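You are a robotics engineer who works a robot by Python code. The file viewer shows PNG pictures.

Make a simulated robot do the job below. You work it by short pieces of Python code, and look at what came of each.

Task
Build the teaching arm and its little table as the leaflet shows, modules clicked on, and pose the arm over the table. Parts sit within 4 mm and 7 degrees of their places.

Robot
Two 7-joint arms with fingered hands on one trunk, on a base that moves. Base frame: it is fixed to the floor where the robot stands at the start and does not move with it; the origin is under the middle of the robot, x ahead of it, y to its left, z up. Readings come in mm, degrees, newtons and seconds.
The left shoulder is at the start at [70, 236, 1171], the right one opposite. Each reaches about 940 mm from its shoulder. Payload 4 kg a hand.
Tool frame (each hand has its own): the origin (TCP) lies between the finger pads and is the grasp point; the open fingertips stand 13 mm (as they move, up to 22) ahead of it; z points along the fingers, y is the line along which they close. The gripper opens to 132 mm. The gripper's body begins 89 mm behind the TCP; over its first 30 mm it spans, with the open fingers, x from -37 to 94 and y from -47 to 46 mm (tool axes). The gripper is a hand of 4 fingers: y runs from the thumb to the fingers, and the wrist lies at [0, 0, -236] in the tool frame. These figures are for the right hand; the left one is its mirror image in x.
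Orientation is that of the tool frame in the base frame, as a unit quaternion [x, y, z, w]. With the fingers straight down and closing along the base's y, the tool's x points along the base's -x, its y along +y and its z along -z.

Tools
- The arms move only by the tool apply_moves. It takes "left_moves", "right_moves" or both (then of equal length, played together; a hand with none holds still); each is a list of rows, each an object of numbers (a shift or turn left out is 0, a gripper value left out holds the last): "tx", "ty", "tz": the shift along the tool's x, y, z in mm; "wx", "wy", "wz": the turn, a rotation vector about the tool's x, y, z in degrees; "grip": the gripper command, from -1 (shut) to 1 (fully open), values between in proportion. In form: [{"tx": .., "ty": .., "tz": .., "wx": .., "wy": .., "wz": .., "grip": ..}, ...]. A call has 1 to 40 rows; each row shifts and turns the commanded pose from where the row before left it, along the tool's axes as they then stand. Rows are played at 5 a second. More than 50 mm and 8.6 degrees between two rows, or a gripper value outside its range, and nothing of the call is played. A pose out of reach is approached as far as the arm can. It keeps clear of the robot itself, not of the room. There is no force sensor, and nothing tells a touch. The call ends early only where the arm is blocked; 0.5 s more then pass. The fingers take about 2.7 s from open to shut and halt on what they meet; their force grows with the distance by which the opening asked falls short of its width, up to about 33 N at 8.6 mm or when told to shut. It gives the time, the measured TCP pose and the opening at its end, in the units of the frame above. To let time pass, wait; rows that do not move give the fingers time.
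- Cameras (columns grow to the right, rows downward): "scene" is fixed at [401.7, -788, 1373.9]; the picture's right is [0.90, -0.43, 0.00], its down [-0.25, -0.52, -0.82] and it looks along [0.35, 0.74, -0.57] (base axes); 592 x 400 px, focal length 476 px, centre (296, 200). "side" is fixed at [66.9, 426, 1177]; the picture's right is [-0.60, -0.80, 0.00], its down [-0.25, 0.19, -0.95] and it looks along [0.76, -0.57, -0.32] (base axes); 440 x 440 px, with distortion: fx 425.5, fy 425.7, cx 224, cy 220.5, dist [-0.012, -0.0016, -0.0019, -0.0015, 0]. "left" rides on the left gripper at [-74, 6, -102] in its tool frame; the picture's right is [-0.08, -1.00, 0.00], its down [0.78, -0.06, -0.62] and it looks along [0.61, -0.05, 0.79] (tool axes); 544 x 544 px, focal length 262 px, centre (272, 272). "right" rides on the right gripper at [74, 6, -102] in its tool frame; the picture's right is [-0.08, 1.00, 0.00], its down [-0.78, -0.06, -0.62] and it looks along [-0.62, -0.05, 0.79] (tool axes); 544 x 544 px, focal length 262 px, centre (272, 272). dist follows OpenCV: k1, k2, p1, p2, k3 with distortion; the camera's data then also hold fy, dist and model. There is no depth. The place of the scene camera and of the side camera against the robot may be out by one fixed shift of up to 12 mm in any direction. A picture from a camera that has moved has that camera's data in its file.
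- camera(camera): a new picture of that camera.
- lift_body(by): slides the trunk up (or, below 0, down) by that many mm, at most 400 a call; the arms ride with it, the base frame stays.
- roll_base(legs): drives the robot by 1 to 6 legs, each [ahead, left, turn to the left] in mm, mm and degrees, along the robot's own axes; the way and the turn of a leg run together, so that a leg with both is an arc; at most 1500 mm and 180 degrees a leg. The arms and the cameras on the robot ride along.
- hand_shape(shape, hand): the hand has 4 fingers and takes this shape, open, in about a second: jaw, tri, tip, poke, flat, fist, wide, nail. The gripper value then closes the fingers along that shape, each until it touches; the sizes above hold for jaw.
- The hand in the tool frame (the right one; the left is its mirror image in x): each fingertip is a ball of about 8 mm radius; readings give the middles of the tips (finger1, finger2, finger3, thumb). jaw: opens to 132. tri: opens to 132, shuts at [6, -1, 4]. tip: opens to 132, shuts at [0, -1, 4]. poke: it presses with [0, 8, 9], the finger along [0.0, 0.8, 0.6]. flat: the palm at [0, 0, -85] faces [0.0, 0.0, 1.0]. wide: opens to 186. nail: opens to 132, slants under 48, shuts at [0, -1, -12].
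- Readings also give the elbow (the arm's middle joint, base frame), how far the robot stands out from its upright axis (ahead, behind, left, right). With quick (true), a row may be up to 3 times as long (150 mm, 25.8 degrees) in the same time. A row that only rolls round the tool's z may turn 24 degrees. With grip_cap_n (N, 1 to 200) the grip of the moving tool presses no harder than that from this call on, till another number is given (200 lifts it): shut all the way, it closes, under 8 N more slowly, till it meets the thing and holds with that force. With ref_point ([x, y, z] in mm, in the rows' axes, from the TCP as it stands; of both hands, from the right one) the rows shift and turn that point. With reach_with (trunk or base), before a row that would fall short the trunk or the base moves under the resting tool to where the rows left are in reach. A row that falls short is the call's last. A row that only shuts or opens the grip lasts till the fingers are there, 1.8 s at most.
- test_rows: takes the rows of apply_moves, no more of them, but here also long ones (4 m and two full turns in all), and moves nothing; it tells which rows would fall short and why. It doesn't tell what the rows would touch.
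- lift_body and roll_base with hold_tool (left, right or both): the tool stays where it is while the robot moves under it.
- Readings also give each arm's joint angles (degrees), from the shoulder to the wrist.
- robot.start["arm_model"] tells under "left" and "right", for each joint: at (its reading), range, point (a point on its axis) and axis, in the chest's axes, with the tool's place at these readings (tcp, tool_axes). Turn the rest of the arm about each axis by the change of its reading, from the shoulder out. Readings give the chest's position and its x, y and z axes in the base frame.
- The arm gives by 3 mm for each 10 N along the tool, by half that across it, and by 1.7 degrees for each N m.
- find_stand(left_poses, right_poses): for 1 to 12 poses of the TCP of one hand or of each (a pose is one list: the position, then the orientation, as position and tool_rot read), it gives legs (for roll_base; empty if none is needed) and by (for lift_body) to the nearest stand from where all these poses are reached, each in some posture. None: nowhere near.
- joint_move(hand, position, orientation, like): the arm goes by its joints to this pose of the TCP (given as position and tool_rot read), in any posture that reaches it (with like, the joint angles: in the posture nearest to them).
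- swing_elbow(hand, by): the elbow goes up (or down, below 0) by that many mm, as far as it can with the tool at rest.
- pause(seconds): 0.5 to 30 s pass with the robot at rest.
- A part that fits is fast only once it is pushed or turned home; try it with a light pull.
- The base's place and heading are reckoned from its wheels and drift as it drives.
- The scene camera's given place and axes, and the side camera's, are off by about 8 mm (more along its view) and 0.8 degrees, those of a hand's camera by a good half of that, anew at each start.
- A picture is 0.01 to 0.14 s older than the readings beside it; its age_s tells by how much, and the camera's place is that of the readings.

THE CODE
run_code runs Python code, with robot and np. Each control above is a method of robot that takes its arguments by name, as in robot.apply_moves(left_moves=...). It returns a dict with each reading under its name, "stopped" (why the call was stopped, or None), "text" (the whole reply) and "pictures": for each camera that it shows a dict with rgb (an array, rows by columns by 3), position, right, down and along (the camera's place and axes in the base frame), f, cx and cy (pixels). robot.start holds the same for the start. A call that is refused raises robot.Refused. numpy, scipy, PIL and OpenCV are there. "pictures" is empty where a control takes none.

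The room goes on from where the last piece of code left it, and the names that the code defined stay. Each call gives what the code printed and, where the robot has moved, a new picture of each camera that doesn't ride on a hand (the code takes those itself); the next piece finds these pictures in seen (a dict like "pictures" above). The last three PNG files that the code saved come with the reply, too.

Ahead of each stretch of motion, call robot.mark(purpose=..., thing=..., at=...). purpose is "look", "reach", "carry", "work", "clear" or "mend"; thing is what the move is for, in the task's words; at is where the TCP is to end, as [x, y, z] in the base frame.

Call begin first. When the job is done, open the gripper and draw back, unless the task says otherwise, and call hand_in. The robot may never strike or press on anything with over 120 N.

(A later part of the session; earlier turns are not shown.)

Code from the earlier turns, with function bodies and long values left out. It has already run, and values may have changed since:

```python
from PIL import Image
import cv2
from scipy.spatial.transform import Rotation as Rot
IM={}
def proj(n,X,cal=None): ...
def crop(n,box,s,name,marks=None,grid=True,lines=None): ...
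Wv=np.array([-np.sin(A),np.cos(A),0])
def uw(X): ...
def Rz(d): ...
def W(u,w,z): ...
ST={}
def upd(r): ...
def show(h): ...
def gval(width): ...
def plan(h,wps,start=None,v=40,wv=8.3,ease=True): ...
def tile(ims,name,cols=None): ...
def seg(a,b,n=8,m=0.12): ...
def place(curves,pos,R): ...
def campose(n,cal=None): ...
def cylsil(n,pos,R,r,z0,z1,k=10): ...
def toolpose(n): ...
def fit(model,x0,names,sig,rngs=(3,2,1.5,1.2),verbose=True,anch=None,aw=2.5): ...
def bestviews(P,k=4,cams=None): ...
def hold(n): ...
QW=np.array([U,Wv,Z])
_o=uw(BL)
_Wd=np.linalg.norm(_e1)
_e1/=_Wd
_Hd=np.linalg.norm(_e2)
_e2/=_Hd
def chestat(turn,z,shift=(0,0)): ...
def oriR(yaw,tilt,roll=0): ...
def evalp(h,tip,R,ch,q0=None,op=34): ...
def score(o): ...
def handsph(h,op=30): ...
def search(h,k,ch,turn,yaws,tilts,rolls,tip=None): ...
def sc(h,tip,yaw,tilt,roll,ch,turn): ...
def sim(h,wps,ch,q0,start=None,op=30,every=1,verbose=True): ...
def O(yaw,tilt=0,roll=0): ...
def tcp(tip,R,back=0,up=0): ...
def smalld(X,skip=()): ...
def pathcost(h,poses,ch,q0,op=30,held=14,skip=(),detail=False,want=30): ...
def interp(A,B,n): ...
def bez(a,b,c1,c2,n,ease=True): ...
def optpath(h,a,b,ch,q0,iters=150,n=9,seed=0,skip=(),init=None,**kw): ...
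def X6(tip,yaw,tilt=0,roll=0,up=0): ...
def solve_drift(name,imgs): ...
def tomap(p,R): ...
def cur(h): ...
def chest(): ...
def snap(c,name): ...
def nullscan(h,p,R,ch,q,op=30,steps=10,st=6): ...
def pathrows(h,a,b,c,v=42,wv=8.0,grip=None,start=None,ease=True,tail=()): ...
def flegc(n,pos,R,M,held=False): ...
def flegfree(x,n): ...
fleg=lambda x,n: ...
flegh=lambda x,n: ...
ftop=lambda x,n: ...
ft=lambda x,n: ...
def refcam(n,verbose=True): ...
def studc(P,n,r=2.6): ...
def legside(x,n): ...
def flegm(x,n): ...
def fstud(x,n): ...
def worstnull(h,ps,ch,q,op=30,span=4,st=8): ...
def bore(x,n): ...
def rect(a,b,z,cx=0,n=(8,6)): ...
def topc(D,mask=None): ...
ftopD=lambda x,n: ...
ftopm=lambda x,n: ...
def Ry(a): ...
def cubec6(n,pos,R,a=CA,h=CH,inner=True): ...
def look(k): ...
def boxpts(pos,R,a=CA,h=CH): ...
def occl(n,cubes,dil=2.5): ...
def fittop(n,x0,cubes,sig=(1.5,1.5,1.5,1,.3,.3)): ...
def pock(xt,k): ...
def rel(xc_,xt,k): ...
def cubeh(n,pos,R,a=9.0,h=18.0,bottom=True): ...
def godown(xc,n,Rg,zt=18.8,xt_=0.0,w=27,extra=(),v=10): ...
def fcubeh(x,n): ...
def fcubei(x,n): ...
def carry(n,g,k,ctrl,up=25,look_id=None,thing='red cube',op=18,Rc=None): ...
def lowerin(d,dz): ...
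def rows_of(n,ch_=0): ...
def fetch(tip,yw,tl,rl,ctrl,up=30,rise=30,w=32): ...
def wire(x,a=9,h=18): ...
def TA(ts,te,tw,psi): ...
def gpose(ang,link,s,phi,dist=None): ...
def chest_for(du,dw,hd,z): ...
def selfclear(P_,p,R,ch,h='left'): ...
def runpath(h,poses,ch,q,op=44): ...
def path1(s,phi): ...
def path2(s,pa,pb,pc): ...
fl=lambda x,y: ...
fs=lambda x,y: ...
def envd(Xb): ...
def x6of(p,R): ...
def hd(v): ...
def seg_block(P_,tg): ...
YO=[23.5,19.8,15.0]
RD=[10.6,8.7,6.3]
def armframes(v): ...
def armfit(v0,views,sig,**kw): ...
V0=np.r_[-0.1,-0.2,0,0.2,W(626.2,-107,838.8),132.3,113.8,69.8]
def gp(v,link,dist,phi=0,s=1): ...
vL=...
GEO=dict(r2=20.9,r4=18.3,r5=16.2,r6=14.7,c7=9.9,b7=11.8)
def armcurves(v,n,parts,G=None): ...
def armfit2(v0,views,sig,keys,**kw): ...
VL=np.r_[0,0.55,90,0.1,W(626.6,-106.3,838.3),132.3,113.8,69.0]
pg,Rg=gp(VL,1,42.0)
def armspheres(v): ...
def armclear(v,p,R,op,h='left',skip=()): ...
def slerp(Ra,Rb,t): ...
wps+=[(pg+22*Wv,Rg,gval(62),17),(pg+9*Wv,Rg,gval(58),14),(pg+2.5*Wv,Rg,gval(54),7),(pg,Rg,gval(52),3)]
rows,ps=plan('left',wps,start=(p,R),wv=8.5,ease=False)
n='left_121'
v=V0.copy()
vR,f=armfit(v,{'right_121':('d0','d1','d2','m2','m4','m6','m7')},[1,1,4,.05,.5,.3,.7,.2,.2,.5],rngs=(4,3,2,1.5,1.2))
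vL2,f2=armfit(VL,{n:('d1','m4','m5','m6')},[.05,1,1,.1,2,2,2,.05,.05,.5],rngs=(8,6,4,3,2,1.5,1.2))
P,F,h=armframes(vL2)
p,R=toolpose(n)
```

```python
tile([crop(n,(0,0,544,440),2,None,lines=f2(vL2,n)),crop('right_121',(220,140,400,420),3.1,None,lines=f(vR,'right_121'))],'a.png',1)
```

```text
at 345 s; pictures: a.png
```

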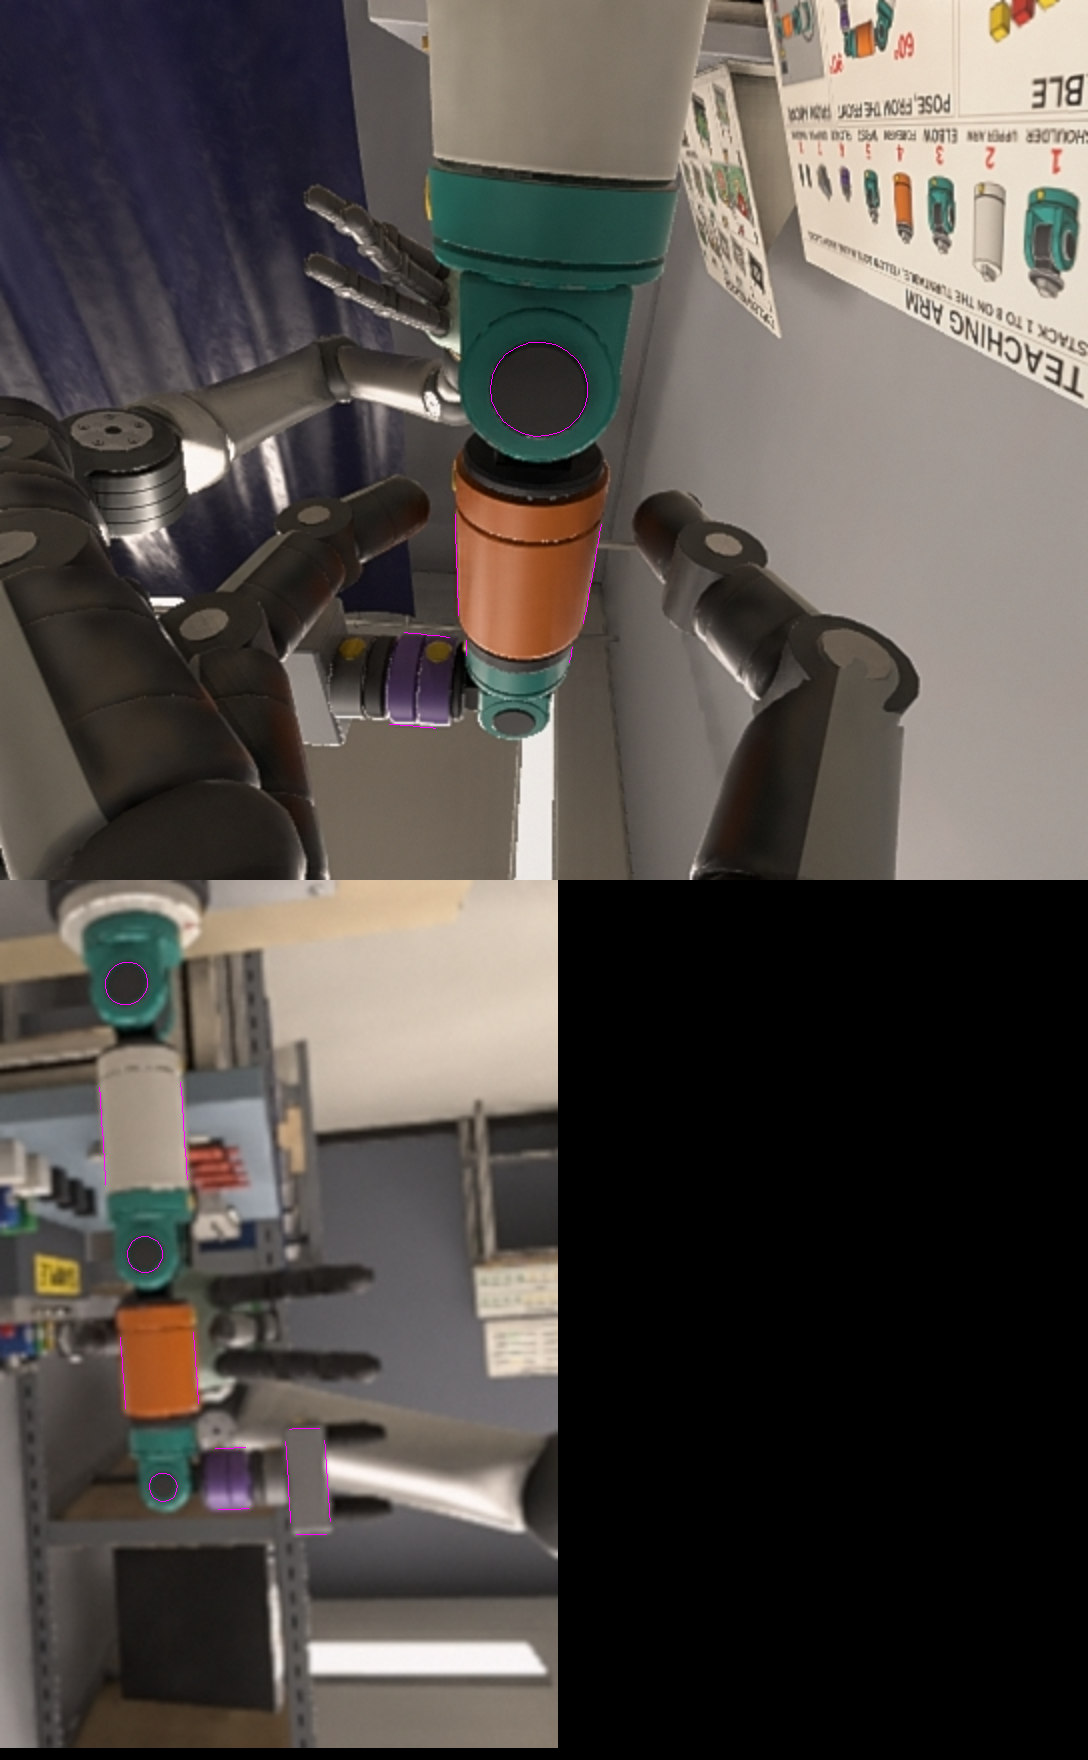

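```python
v=vL2.copy(); v[2]=90
vL2,f2=armfit2(v,{n:('d1','d2','m2','m4','m5')},[1,1,.05,.1,3,3,3,.05,.05,.05],['r2','r4','r5','rd1','rd2'],rngs=(5,4,3,2,1.5,1.2))
P,F,h=armframes(vL2); p,R=toolpose(n); print('elbow in tool',(R.T@(P[1]-p)).round(2),'grip pt',R.T@(P[1]+42*F[1][:,2]-p),uw(p),uw(cur('left')[0]))
crop(n,(180,0,380,390),3,'a.png',lines=f2(vL2,n))
```

```text
fit [0.34, -0.22, 90.0, 0.2, 631.79, 76.94, 838.84, 132.3, 113.79, 69.0, 21.27, 19.31, 16.89, 9.35, 7.3] sd [0.12, 0.16, 0.05, 0.1, 0.23, 0.2, 0.13, 0.05, 0.05, 0.05, 0.08, 0.07, 0.16, 0.05, 0.12] rms 0.3 anch []
  angles [ 0.3 -0.2 90.   0.2] sum [ 0.3  0.1 90.1] W [ 626.2 -107.9 1084.9] {'r2': np.float64(21.27), 'r4': np.float64(19.31), 'r5': np.float64(16.89), 'rd1': np.float64(9.35), 'rd2': np.float64(7.3)}
elbow in tool [-39.8   0.6   7.4] grip pt [2.2 0.6 7.5] [ 627.  -100.3 1010.9] [ 627.4  -99.5 1010.1]
at 345 s; pictures: a.png
```

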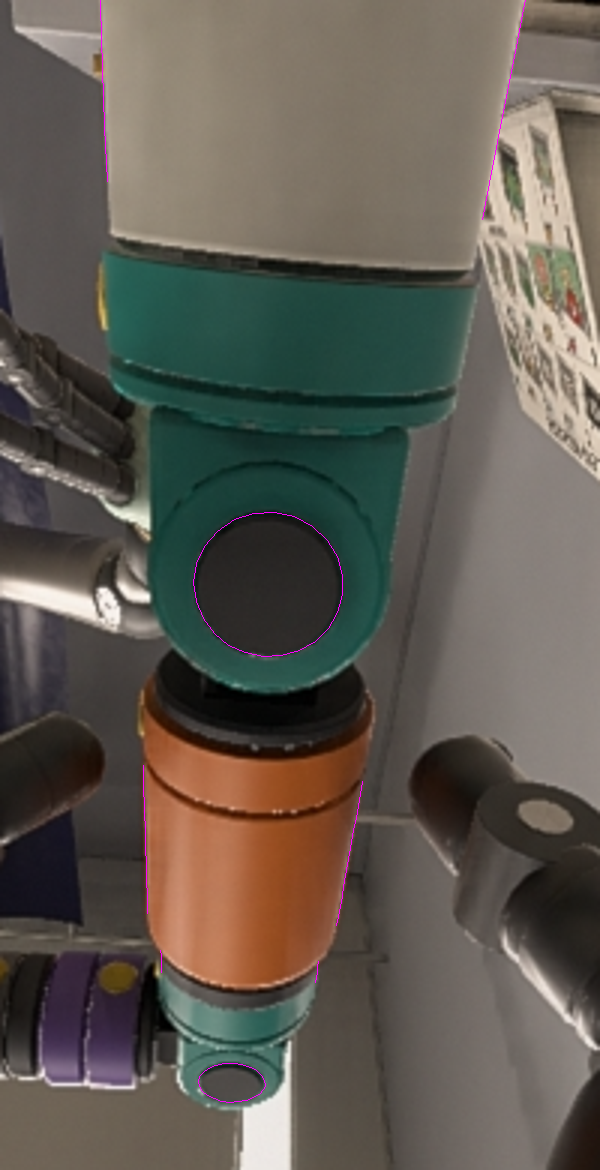

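```python
r=upd(robot.apply_moves(left_moves=[dict(tx=1.6,ty=2.0,tz=2.8,grip=gval(47)),dict(tx=0.0),dict(grip=gval(24))],grip_cap_n=28)); show('left')
look(122); n='left_122'
GEO.update(r2=21.1,r4=19.1,r5=16.7,rd1=9.25,rd2=7.1); YO[1]=20.5; YO[0]=24.2
v=vL2[:10].copy()
vL3,f2=armfit2(v,{n:('d1','d2','m2','m4','m5')},[1,1,.05,.1,3,3,3,.05,.05,.05],['r2','r4','r5','rd1','rd2'],rngs=(8,6,5,4,3,2,1.5,1.2))
P,F,h=armframes(vL3); p,R=toolpose(n); print('elbow in tool',(R.T@(P[1]-p)).round(2),'shoulder',(R.T@(P[0]-p)).round(2),'h',R.T@h*57.3,uw(p),uw(cur('left')[0]))
v=V0.copy(); v[1:3]=0.5,89.5
vR,f=armfit(v,{'right_122':('d0','d1','d2','m2','m6','m7')},[1,1,4,.05,.5,.3,.7,.2,.2,.5],rngs=(4,3,2,1.5,1.2))
crop(n,(130,0,420,390),3,'a.png',lines=f2(vL3,n))
```

```text
left t 346.1 stopped None uw [ 626.  -102.4 1011.8] yaw/tilt/roll [106.61, -89.91, -0.08] w 32.9 
  q [72.0, 18.8, -81.4, 40.3, -70.6, 77.0, -82.6] elbow [ 337.3  144.7 1153.9] chest z 1251.4 
  tips [[-22.3, 95.9, -6.3], [-0.1, 23.2, 4.4], [23.6, 98.9, -8.1], [-0.7, -25.6, 3.1]]
fit [0.41, -0.23, 90.0, 0.26, 631.11, 77.16, 837.59, 132.3, 113.79, 69.0, 21.2, 19.27, 17.08, 9.24, 7.34] sd [0.13, 0.16, 0.05, 0.12, 0.25, 0.19, 0.12, 0.05, 0.05, 0.05, 0.08, 0.07, 0.14, 0.05, 0.12] rms 0.3 anch []
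  angles [ 0.4 -0.2 90.   0.3] sum [ 0.4  0.2 90.2] W [ 625.4 -107.5 1083.7] {'r2': np.float64(21.2), 'r4': np.float64(19.27), 'r5': np.float64(17.08), 'rd1': np.float64(9.24), 'rd2': np.float64(7.34)}
elbow in tool [-42.   -0.8   3.3] shoulder [-174.3   -1.4    3.2] h [  0.    0.4 -57.3] [ 624.9 -104.2 1011.9] [ 626.  -102.4 1011.8]
angles [ 0.1  0.7 89.1  0.2] sum [ 0.1  0.8 89.9] S [ 626.  -107.   838.5] E [ 625.9 -107.   970.9] W [ 624.3 -107.  1084.7] blk [ 555.1 -107.3 1084.8] L [132.3 113.9  69.1]
at 346 s; pictures: scene, side, a.png
```

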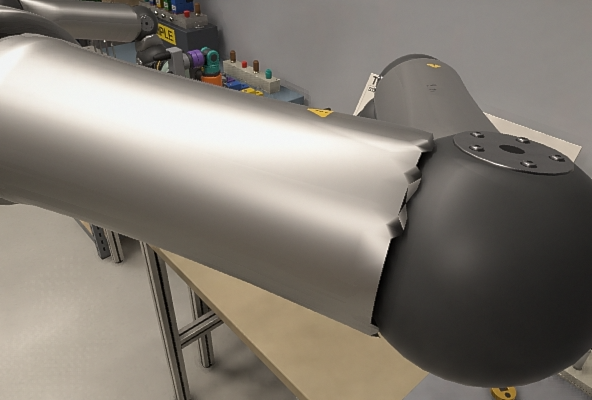

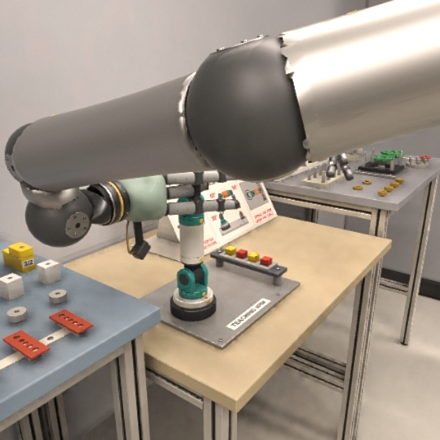

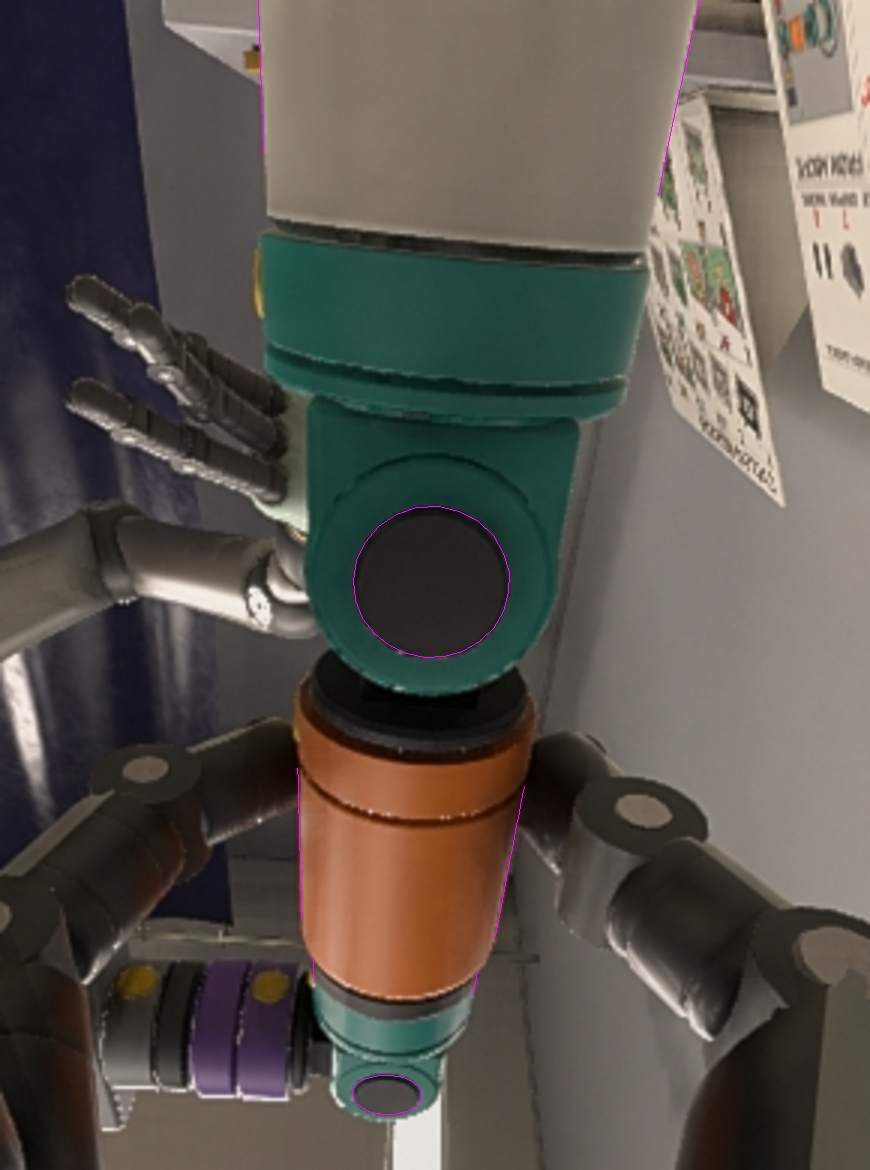

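```python
Et=np.array([-42.0,-0.8,3.3]); St=np.array([-174.3,-1.2,3.3])
def bendpose(ds,de,comp=0.6):
    Re,Rs=Rz(de),Rz(ds); p1=Et-Re@Et-np.array([comp,0,0]); return St+Rs@(p1-St),Rs@Re
def rows_from(poses,start):
    p,R=start; rows=[]
    for pn,Rn in poses:
        t=R.T@(pn-p); w=np.degrees(Rot.from_matrix(R.T@Rn).as_rotvec()); rows.append({k:round(float(v),3) for k,v in zip(('tx','ty','tz','wx','wy','wz'),np.r_[t,w])}); p,R=pn,Rn
    return rows
DS,DE=29.8,59.7
f1=np.cumsum([2,4,6,6,6,4,2])/90; f2_=f1[-1]+np.cumsum([3,5,6.5,6.5,6.5,6.5,6.5,6.5,6,4,2,1])/90; print(f2_[-1])
ps1=[bendpose(DS*t,DE*t) for t in f1]; ps2=[bendpose(DS*t,DE*t) for t in f2_]
rows1=rows_from(ps1,(np.zeros(3),np.eye(3))); rows2=rows_from(ps2,ps1[-1])
t_=robot.test_rows(left_moves=rows1+rows2); print(t_['text'][:40])
p,R=toolpose(n)
if 'every row is in reach' in t_['text']:
    robot.mark(purpose='work',thing='shoulder and elbow joints of the teaching arm',at=(p+R@ps2[-1][0]).round(1).tolist())
    r=upd(robot.apply_moves(left_moves=rows1+hold(1))); show('left')
    look(123); n='left_123'
    v=vR.copy(); v[:2]=10,20
    vR2,f=armfit(v,{'right_123':('d0','d1','d2','m2','m6','m7')},[3,3,2,.05,.3,.3,.3,.2,.2,.5],rngs=(5,4,3,2,1.5,1.2))
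    v=vL3[:10].copy(); v[:2]=10.2,20
    vL4,f2=armfit(v,{n:('d1','d2','m2','m4','m5')},[2,2,.05,.1,3,1,3,.05,.05,.05],rngs=(8,6,5,4,3,2,1.5,1.2))
    P,F,h=armframes(vL4); p,R=toolpose(n); print('elbow in tool',(R.T@(P[1]-p)).round(2),'forearm dir',R.T@F[1][:,2]*57.3)
    tile([crop(n,(100,0,420,390),2.3,None,lines=f2(vL4,n)),crop('right_123',(220,140,440,420),3.2,None,lines=f(vR2,'right_123'))],'a.png')
```

```text
1.0
every row is in reach
left fingertips at
left t 348.1 stopped None uw [ 581.  -102.7 1002.7] yaw/tilt/roll [106.95, -60.0, -30.0] w 32.8 
  q [61.7, 31.0, -69.4, 63.3, -60.1, 64.8, -99.3] elbow [ 274.4  198.8 1115.2] chest z 1252.7 
  tips [[-23.1, 83.7, 2.2], [0.6, 21.9, 4.6], [23.5, 83.1, 1.5], [-0.7, -25.6, 3.1]]
angles [ 9.8 20.6 89.6  0.2] sum [  9.8  30.5 120.1] S [ 625.6 -106.9  838.5] E [ 603.  -106.9  968.8] W [ 545.2 -107.1 1066.9] blk [ 485.7 -107.3 1032.4] L [132.3 113.8  68.9]
angles [ 9.9 20.3 90.   0.2] sum [  9.9  30.2 120.2] S [ 626.2 -107.2  837.2] E [ 603.5 -107.3  967.5] W [ 546.3 -107.5 1065.9] blk [ 486.6 -107.8 1031.2] L [132.3 113.8  69. ]
elbow in tool [-42.1  -1.    2.7] forearm dir [57.3  0.1  0.1]
at 348 s; pictures: scene, side, a.png
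```

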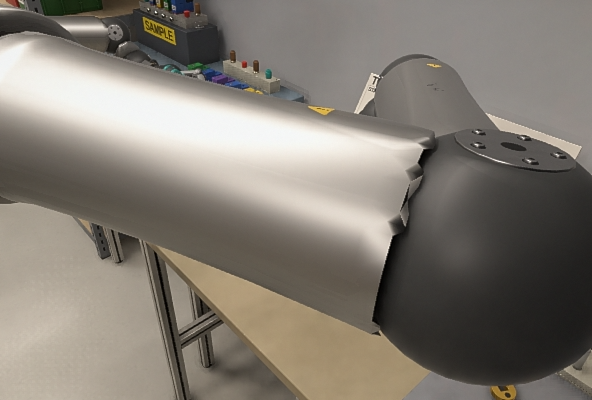

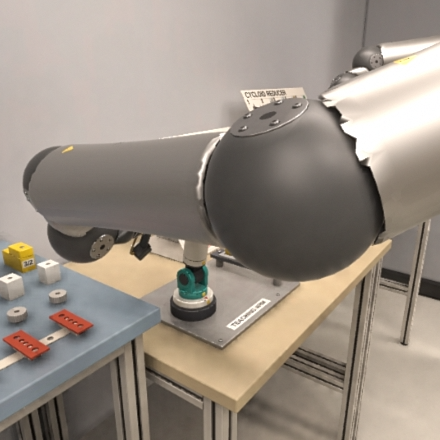

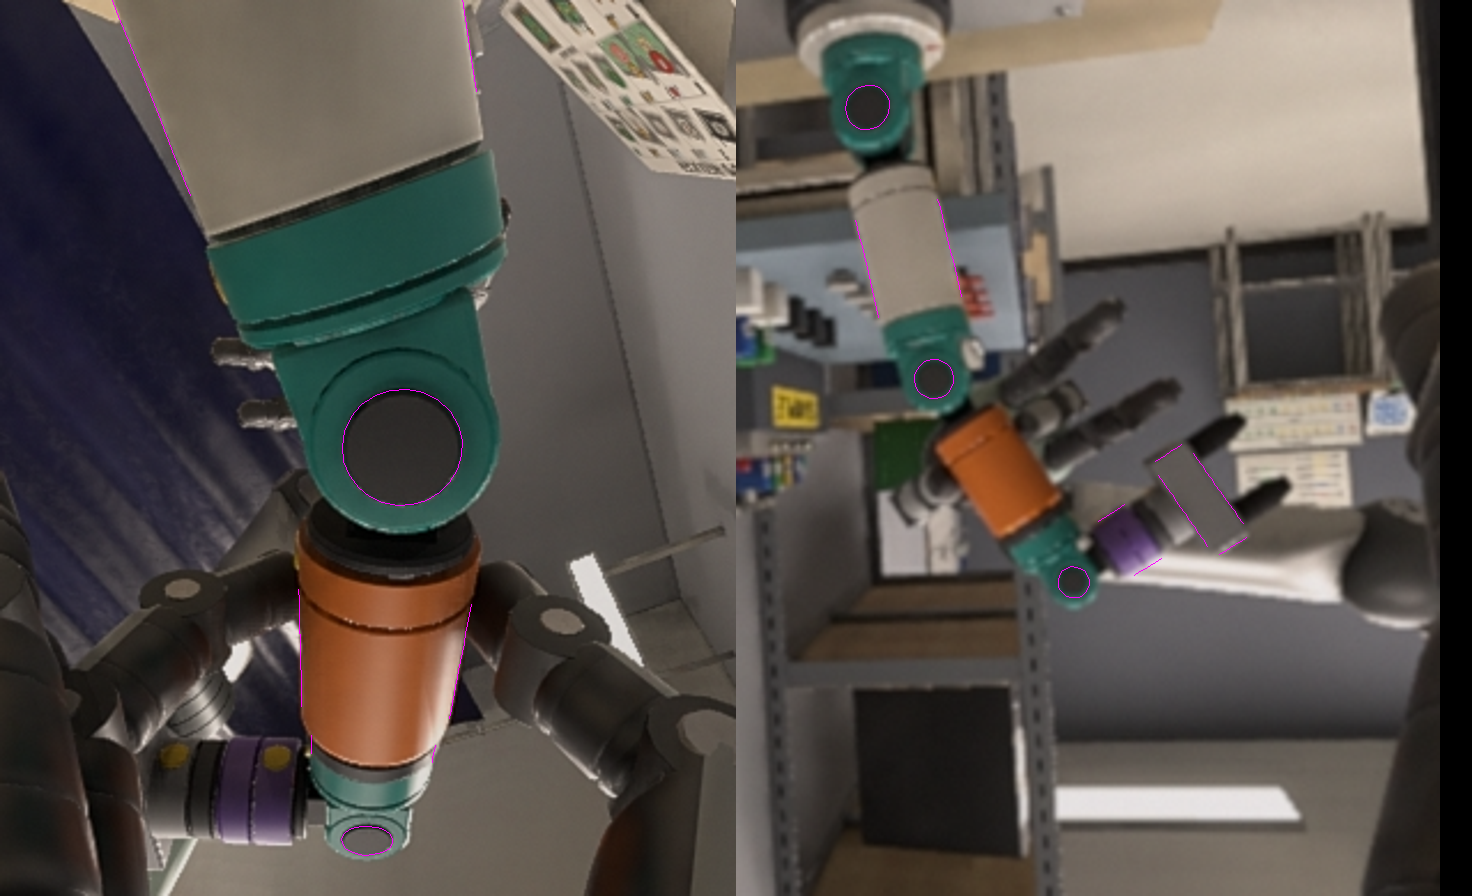

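```python
r=upd(robot.apply_moves(left_moves=rows2+hold(2))); show('left')
look(124); n='left_124'
v=vR.copy(); v[:3]=30,60,89.7
vR2,f=armfit(v,{'right_124':('d0','d1','d2','m2','m6','m7')},[3,3,2,.05,.3,.3,.3,.2,.2,.5],rngs=(5,4,3,2,1.5,1.2))
v=vL3[:10].copy(); v[:2]=30,60
vL4,f2=armfit(v,{n:('d1','d2','m2','m4','m5')},[2,2,.05,.1,3,1,3,.05,.05,.05],rngs=(8,6,5,4,3,2,1.5,1.2))
P,F,h=armframes(vL4); p,R=toolpose(n); print('elbow in tool',(R.T@(P[1]-p)).round(2),'forearm dir',R.T@F[1][:,2]*57.3)
tile([crop(n,(0,0,420,390),2.2,None,lines=f2(vL4,n)),crop('right_124',(220,110,460,330),3.6,None,lines=f(vR2,'right_124'))],'a.png')
```

```text
left t 351.0 stopped None uw [ 518.4 -102.8  951.1] yaw/tilt/roll [120.31, -0.28, -89.71] w 32.8 
  q [57.0, 41.6, -80.4, 78.7, -35.2, 64.7, -146.2] elbow [ 217.1  237.1 1103.7] chest z 1253.7 
  tips [[-23.1, 83.7, 2.2], [0.6, 21.9, 4.6], [23.5, 83.1, 1.5], [-0.7, -25.6, 3.1]]
angles [29.8 60.  91.1  0.2] sum [ 29.8  89.8 180.9] S [ 625.6 -106.9  838.5] E [ 560.  -107.1  953.4] W [ 446.1 -107.5  953.8] blk [ 447.2 -107.5  884.2] L [132.3 113.8  69.6]
angles [30.2 59.7 90.   0.2] sum [ 30.2  89.9 179.9] S [ 625.7 -106.5  838.3] E [ 559.2 -106.7  952.7] W [ 445.4 -107.   952.9] blk [ 445.3 -107.   883.9] L [132.3 113.8  69. ]
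elbow in tool [-42.2  -0.7   2.5] forearm dir [57.3 -0.   0.1]
at 351 s; pictures: scene, side, a.png
```

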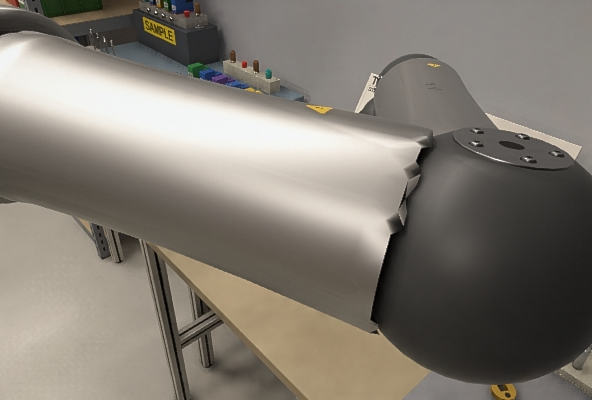

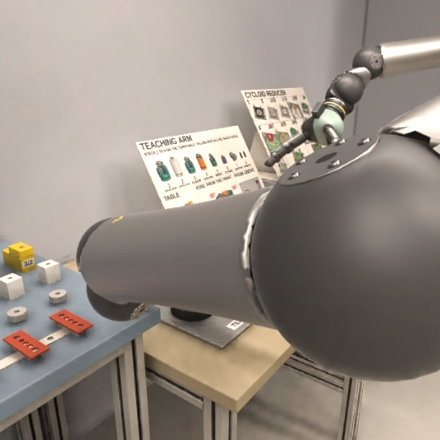

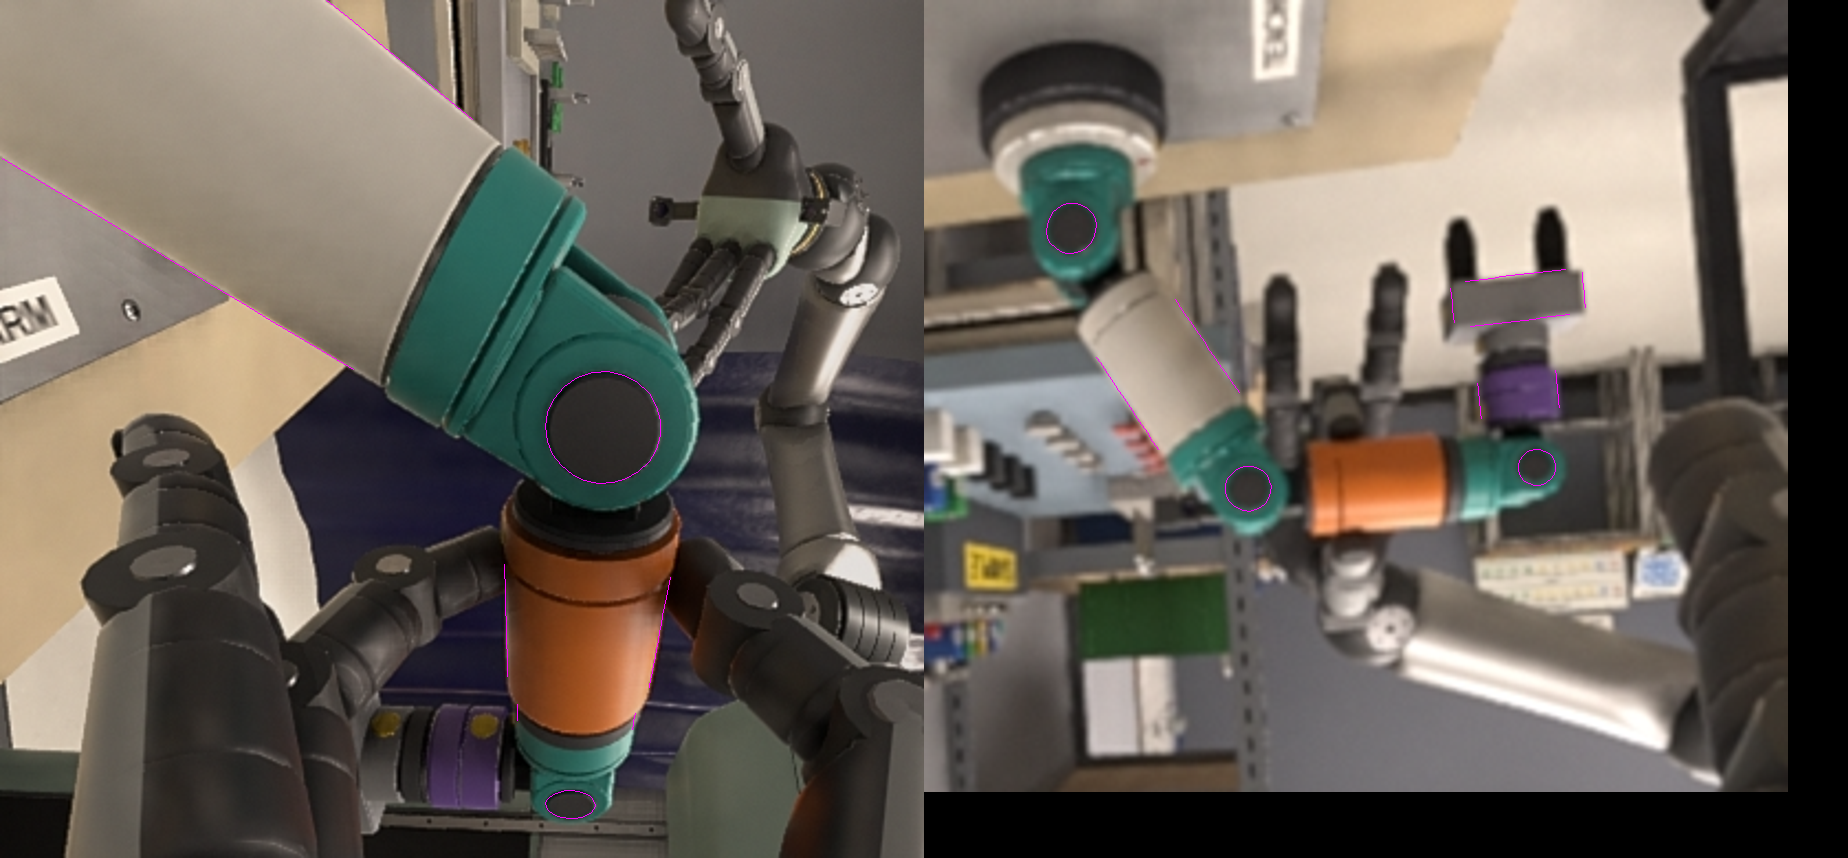

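```python
def leafview(n,box=(0,0,None,None),s=3.0):
    x0,y0,x1,y1=box; x1=x1 or _Wd; y1=y1 or _Hd
    gx=np.arange(x0,x1,1/s); gy=np.arange(y1,y0,-1/s); X,Y=np.meshgrid(gx,gy)
    Q=_o+X.reshape(-1,1)*_e1+Y.reshape(-1,1)*_e2; P=Q@QW
    uv=(proj(n,P)-0.5).reshape(len(gy),len(gx),2).astype(np.float32)
    return Image.fromarray(cv2.remap(IM[n][1]['rgb'],uv[...,0],uv[...,1],cv2.INTER_CUBIC))
print(_o,_e1,_e2,_Wd,_Hd)
cpt=(_o+0.83*_Wd*_e1+0.3*_Hd*_e2)@QW
bv=bestviews(cpt,14); print(bv)
tile([leafview(nm,(_Wd*0.25,0,_Wd,_Hd*0.6),1.4) for s_,nm in bv[:12]],'a.png',4)
```

```text
[ 769.4 -257.5  765. ] [ 0. -1.  0.] [0.5 0.  0.9] 418.3927038745946 301.5167048217056
[(np.float64(1.58), 'right4'), (np.float64(1.56), 'right3'), (np.float64(1.08), 'left28'), (np.float64(1.07), 'left3'), (np.float64(0.97), 'right2'), (np.float64(0.94), 'right_114'), (np.float64(0.93), 'right_113'), (np.float64(0.91), 'right_112'), (np.float64(0.85), 'left29'), (np.float64(0.83), 'right1'), (np.float64(0.77), 'right_111'), (np.float64(0.68), 'left2'), (np.float64(0.66), 'left27'), (np.float64(0.59), 'scene_99')]
at 351 s; pictures: a.png
```

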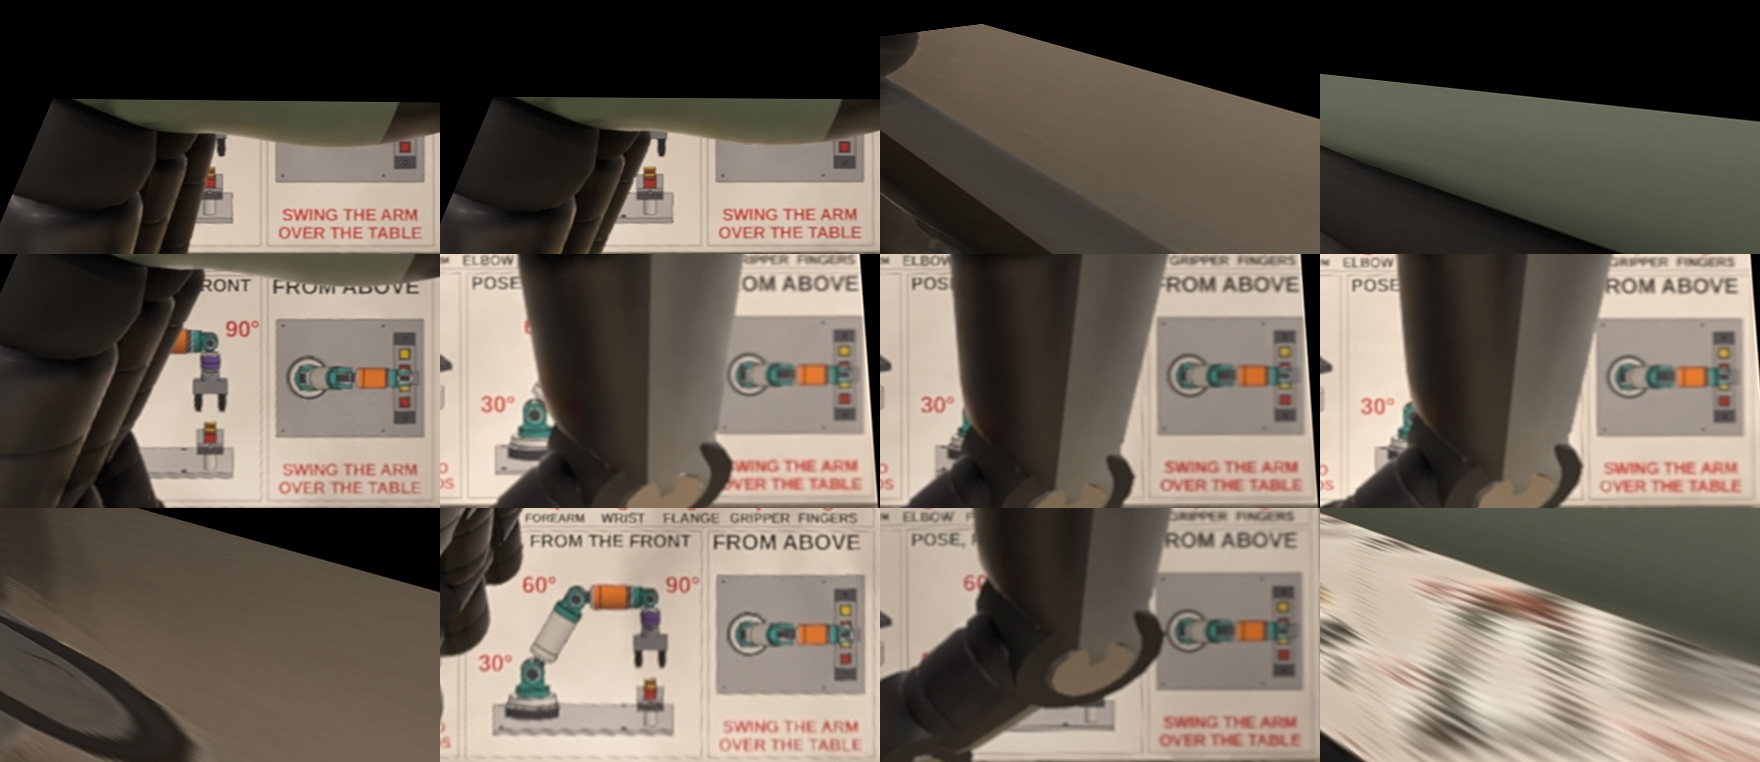

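```python
p0,R0_=toolpose(n); AX=W(625.9,-106.7,0); Gp=p0+R0_@[0,-0.8,3.5]
def swingpose(ps,phi):
    Q=Rz(ps); G=AX+Q@(Gp-AX); Rn=Rz(ps+phi)@R0_; return G-Rn@[0,-0.8,3.5],Rn
PS=90.45
fr=np.cumsum([2,4,6,7,7.5,7.5,7.5,7.5,7.5,7.5,7.5,7,5,3,2,1.5]); fr=fr/fr[-1]
ch=chest(); qL=np.array(ST['left_joint angles'])
for pe in (-10,-20,-25,-30):
    ps=[swingpose(PS*t,pe*t) for t in fr]; rows=rows_from(ps,(p0,R0_))
    sc_,w,Qs=runpath('left',ps,ch,qL,op=33)
    v=vL4.copy(); v[3]=90.6
    print(pe,robot.test_rows(left_moves=rows)['text'][:160].split('\n')[0],{k:v_ for k,v_ in w.items() if v_[0]<80},Qs[-1].round().astype(int).tolist(),armclear(v,*ps[-1],33,skip=(7,8,11,12)))
```

```text
-10 every row is in reach {'joint': (40, 'J7', 15), 'blue': (28, 'wrist', 0), 'table': (73, 'hand16', 0)} [31, 18, -86, 102, 53, -24, -159] (14, 22, 30)
-20 every row is in reach {'joint': (73, 'J7', 15), 'blue': (27, 'wrist', 0), 'table': (73, 'hand16', 0)} [35, 26, -86, 104, 40, -20, -148] (16, 22, 30)
-25 every row is in reach {'blue': (27, 'wrist', 0), 'table': (73, 'hand16', 0)} [36, 28, -85, 104, 34, -16, -143] (17, 22, 30)
-30 every row is in reach {'blue': (27, 'wrist', 0), 'table': (73, 'hand16', 0)} [38, 31, -84, 104, 28, -12, -139] (13, 14, 5)
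at 351 s; pictures: scene, side
```

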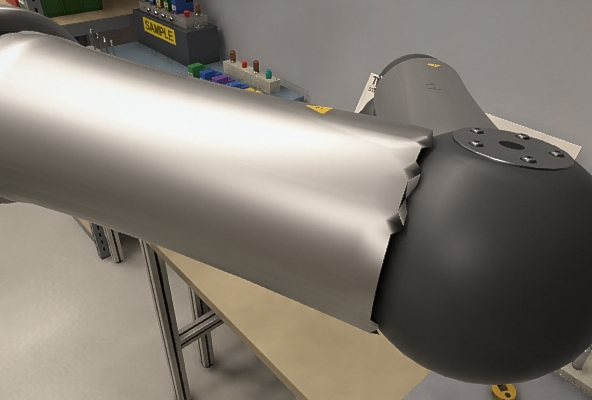

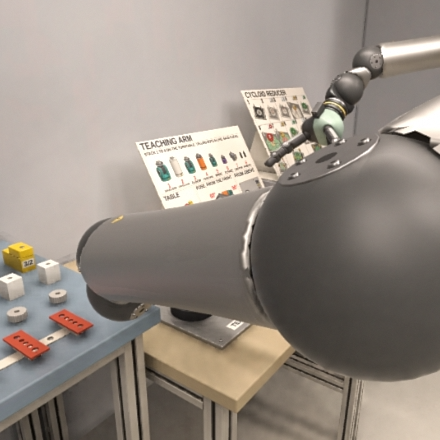

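```python
pe=-22
fa=np.cumsum([2,4,6,4,2])/90.0; fb=fa[-1]+np.cumsum([3,5.5,7.5,8,8,8,8,8,7,5,2.7,1.3])/90.0; print(fb[-1])
psA=[swingpose(PS*t,pe*t) for t in fa]; psB=[swingpose(PS*t,pe*t) for t in fb]
rowsA=rows_from(psA,(p0,R0_)); rowsB=rows_from(psB,psA[-1])
robot.mark(purpose='work',thing='turntable: swing the teaching arm over the table',at=psB[-1][0].round(1).tolist())
r=upd(robot.apply_moves(left_moves=rowsA+hold(1),grip_cap_n=16)); show('left')
look(125); n='left_125'
v=vR2.copy(); v[3]=18
vR3,f=armfit(v,{'right_125':('d0','d1','d2','m2','m6','m7')},[1,1,1,3,.3,.3,.3,.1,.1,.3],rngs=(5,4,3,2,1.5,1.2))
v=vL4.copy(); v[3]=18
vL5,f2=armfit(v,{n:('d1','d2','m2','m4','m5')},[2,2,.05,2,1,1,2,.05,.05,.05],rngs=(8,6,5,4,3,2,1.5,1.2))
P,F,h=armframes(vL5); p,R=toolpose(n); print('grip pt in tool',(R.T@(P[1]+42*F[1][:,2]-p)).round(2),'forearm dir',R.T@F[1][:,2]*57.3)
tile([crop(n,(0,0,420,390),2.2,None,lines=f2(vL5,n)),crop('right_125',(220,110,460,330),3.6,None,lines=f(vR3,'right_125'))],'a.png')
```

```text
1.0
left t 352.4 stopped None uw [ 521.9 -135.2  951. ] yaw/tilt/roll [148.36, -0.14, -89.85] w 32.7 
  q [41.6, 45.4, -66.2, 93.3, -26.0, 44.8, -139.2] elbow [ 159.4  243.6 1062.2] chest z 1252.4 
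  tips [[-23.1, 83.7, 2.2], [-0.4, 23.2, 6.1], [23.5, 83.1, 1.5], [-0.5, -27.2, 3.1]]
angles [30.  60.7 89.8 16.3] sum [ 30.   90.8 180.6] S [ 625.6 -106.7  838.3] E [ 562.1 -125.3  952.8] W [ 452.9 -157.2  951.3] blk [ 453.5 -157.   881.7] L [132.3 113.8  69.6]
angles [30.5 59.8 90.  16.7] sum [ 30.5  90.3 180.3] S [ 626.3 -107.3  838.4] E [ 562.  -126.5  952.4] W [ 453.  -159.2  951.9] blk [ 453.3 -159.1  882.9] L [132.3 113.8  69. ]
grip pt in tool [ 0.1 -1.1  2.1] forearm dir [57.2  0.2  3.1]
at 352 s; pictures: scene, side, a.png
```

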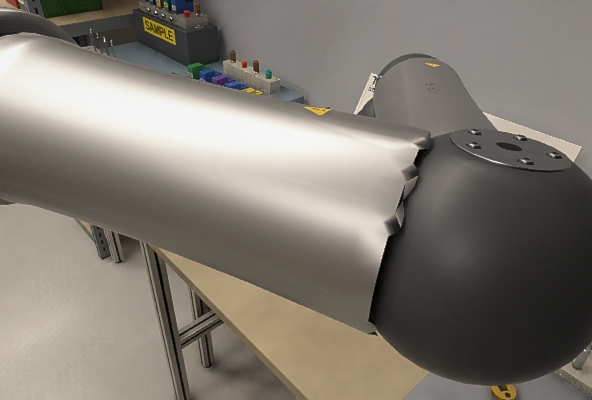

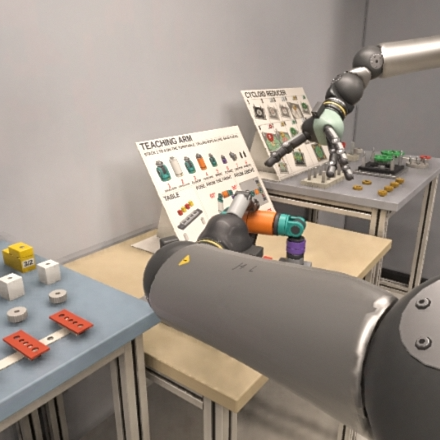

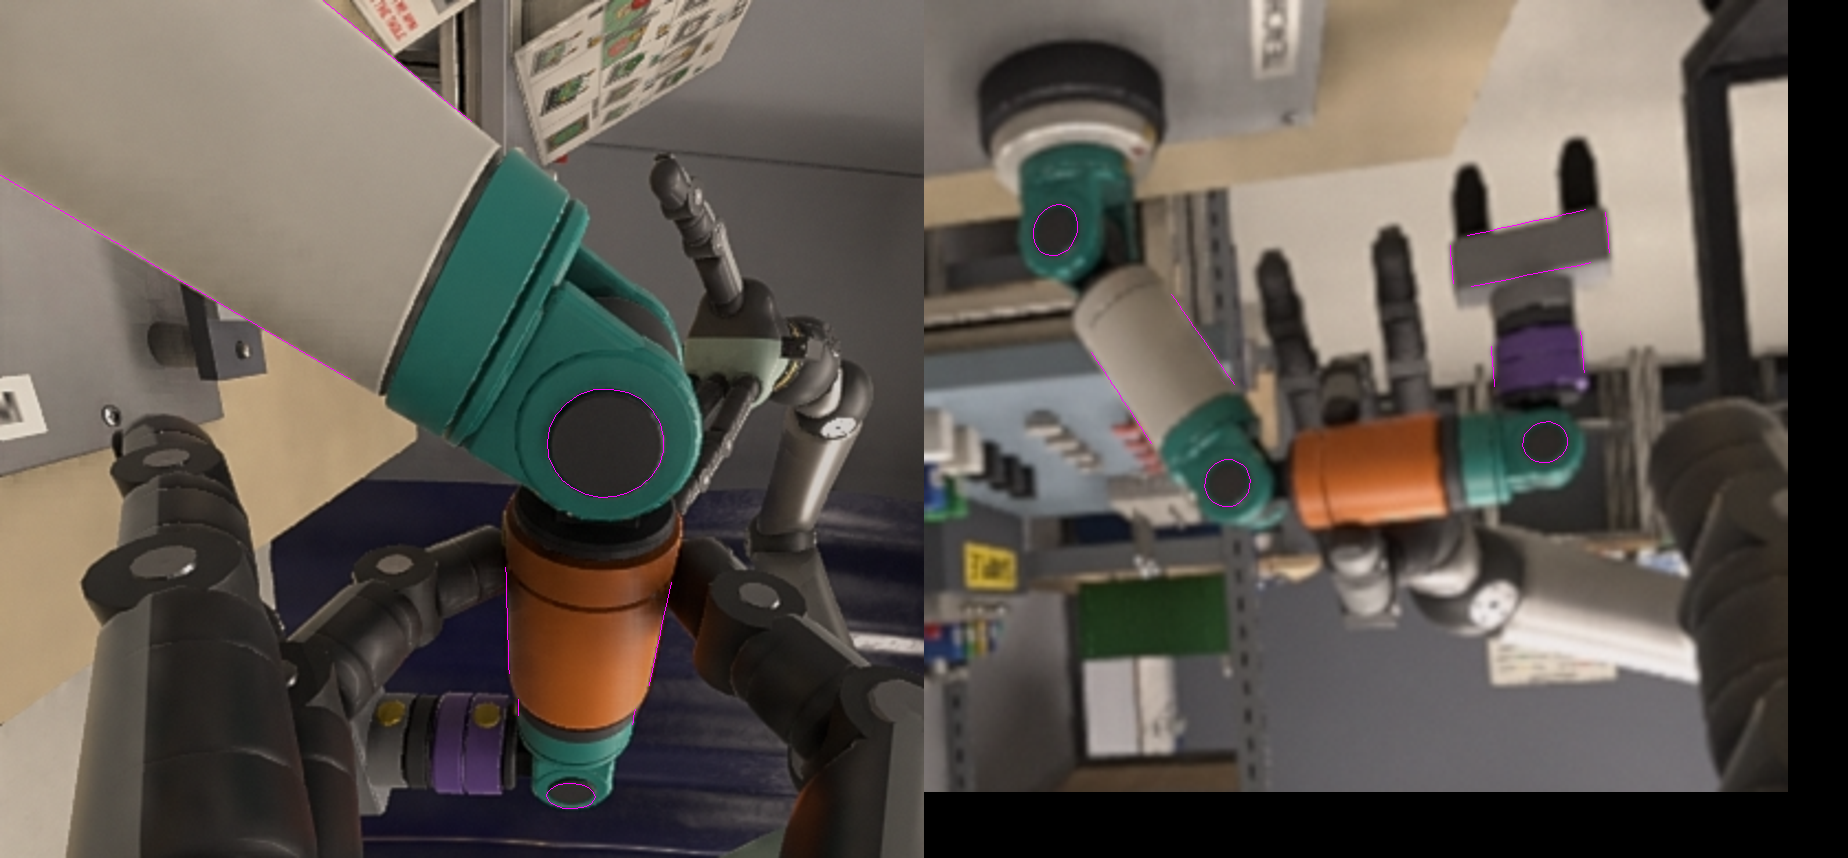

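```python
psB=[swingpose(PS*t+0.9*(t-fa[-1])/(1-fa[-1]),pe*t) for t in fb]; rowsB=rows_from(psB,psA[-1])
t_=robot.test_rows(left_moves=rowsB); print(t_['text'][:30])
if 'every row is in reach' in t_['text']:
    r=upd(robot.apply_moves(left_moves=rowsB+hold(2))); show('left'); print(uw(psB[-1][0]))
    look(126); n='left_126'
    v=vL4.copy(); v[3]=90
    vL6,f2=armfit(v,{n:('d1','d2','m2','m4','m5')},[2,2,.05,2,1,1,2,.05,.05,.05],rngs=(8,6,5,4,3,2,1.5,1.2))
    P,F,h=armframes(vL6); p,R=toolpose(n); print('grip pt in tool',(R.T@(P[1]+42*F[1][:,2]-p)).round(2),'forearm dir',R.T@F[1][:,2]*57.3)
    tile([crop(n,(0,0,544,544),1.7,None,lines=f2(vL6,n)),crop('right_126',(0,0,544,544),1.7,None)],'a.png')
```

```text
every row is in reach
left fin
left t 355.2 stopped None uw [ 625.6 -213.5  951.3] yaw/tilt/roll [71.25, 0.02, -89.92] w 32.7 
  q [17.0, 21.1, -61.5, 106.0, 21.6, -14.7, -159.1] elbow [131.6  98.3 937.5] chest z 1251.9 
  tips [[-23.1, 83.7, 2.2], [-0.4, 23.2, 6.1], [23.5, 83.1, 1.5], [1.0, -25.7, 3.2]]
[ 626.2 -214.3  952. ]
angles [30.8 59.5 90.  91.9] sum [ 30.8  90.3 180.3] S [ 625.9 -107.2  839.4] E [ 628.2 -175.   953. ] W [ 632.  -288.7  952.4] blk [ 632.  -288.3  883.4] L [132.3 113.8  69. ]
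grip pt in tool [ 0.9 -0.9  2.9] forearm dir [53.   0.1 21.8]
at 355 s; pictures: scene, side, a.png
```

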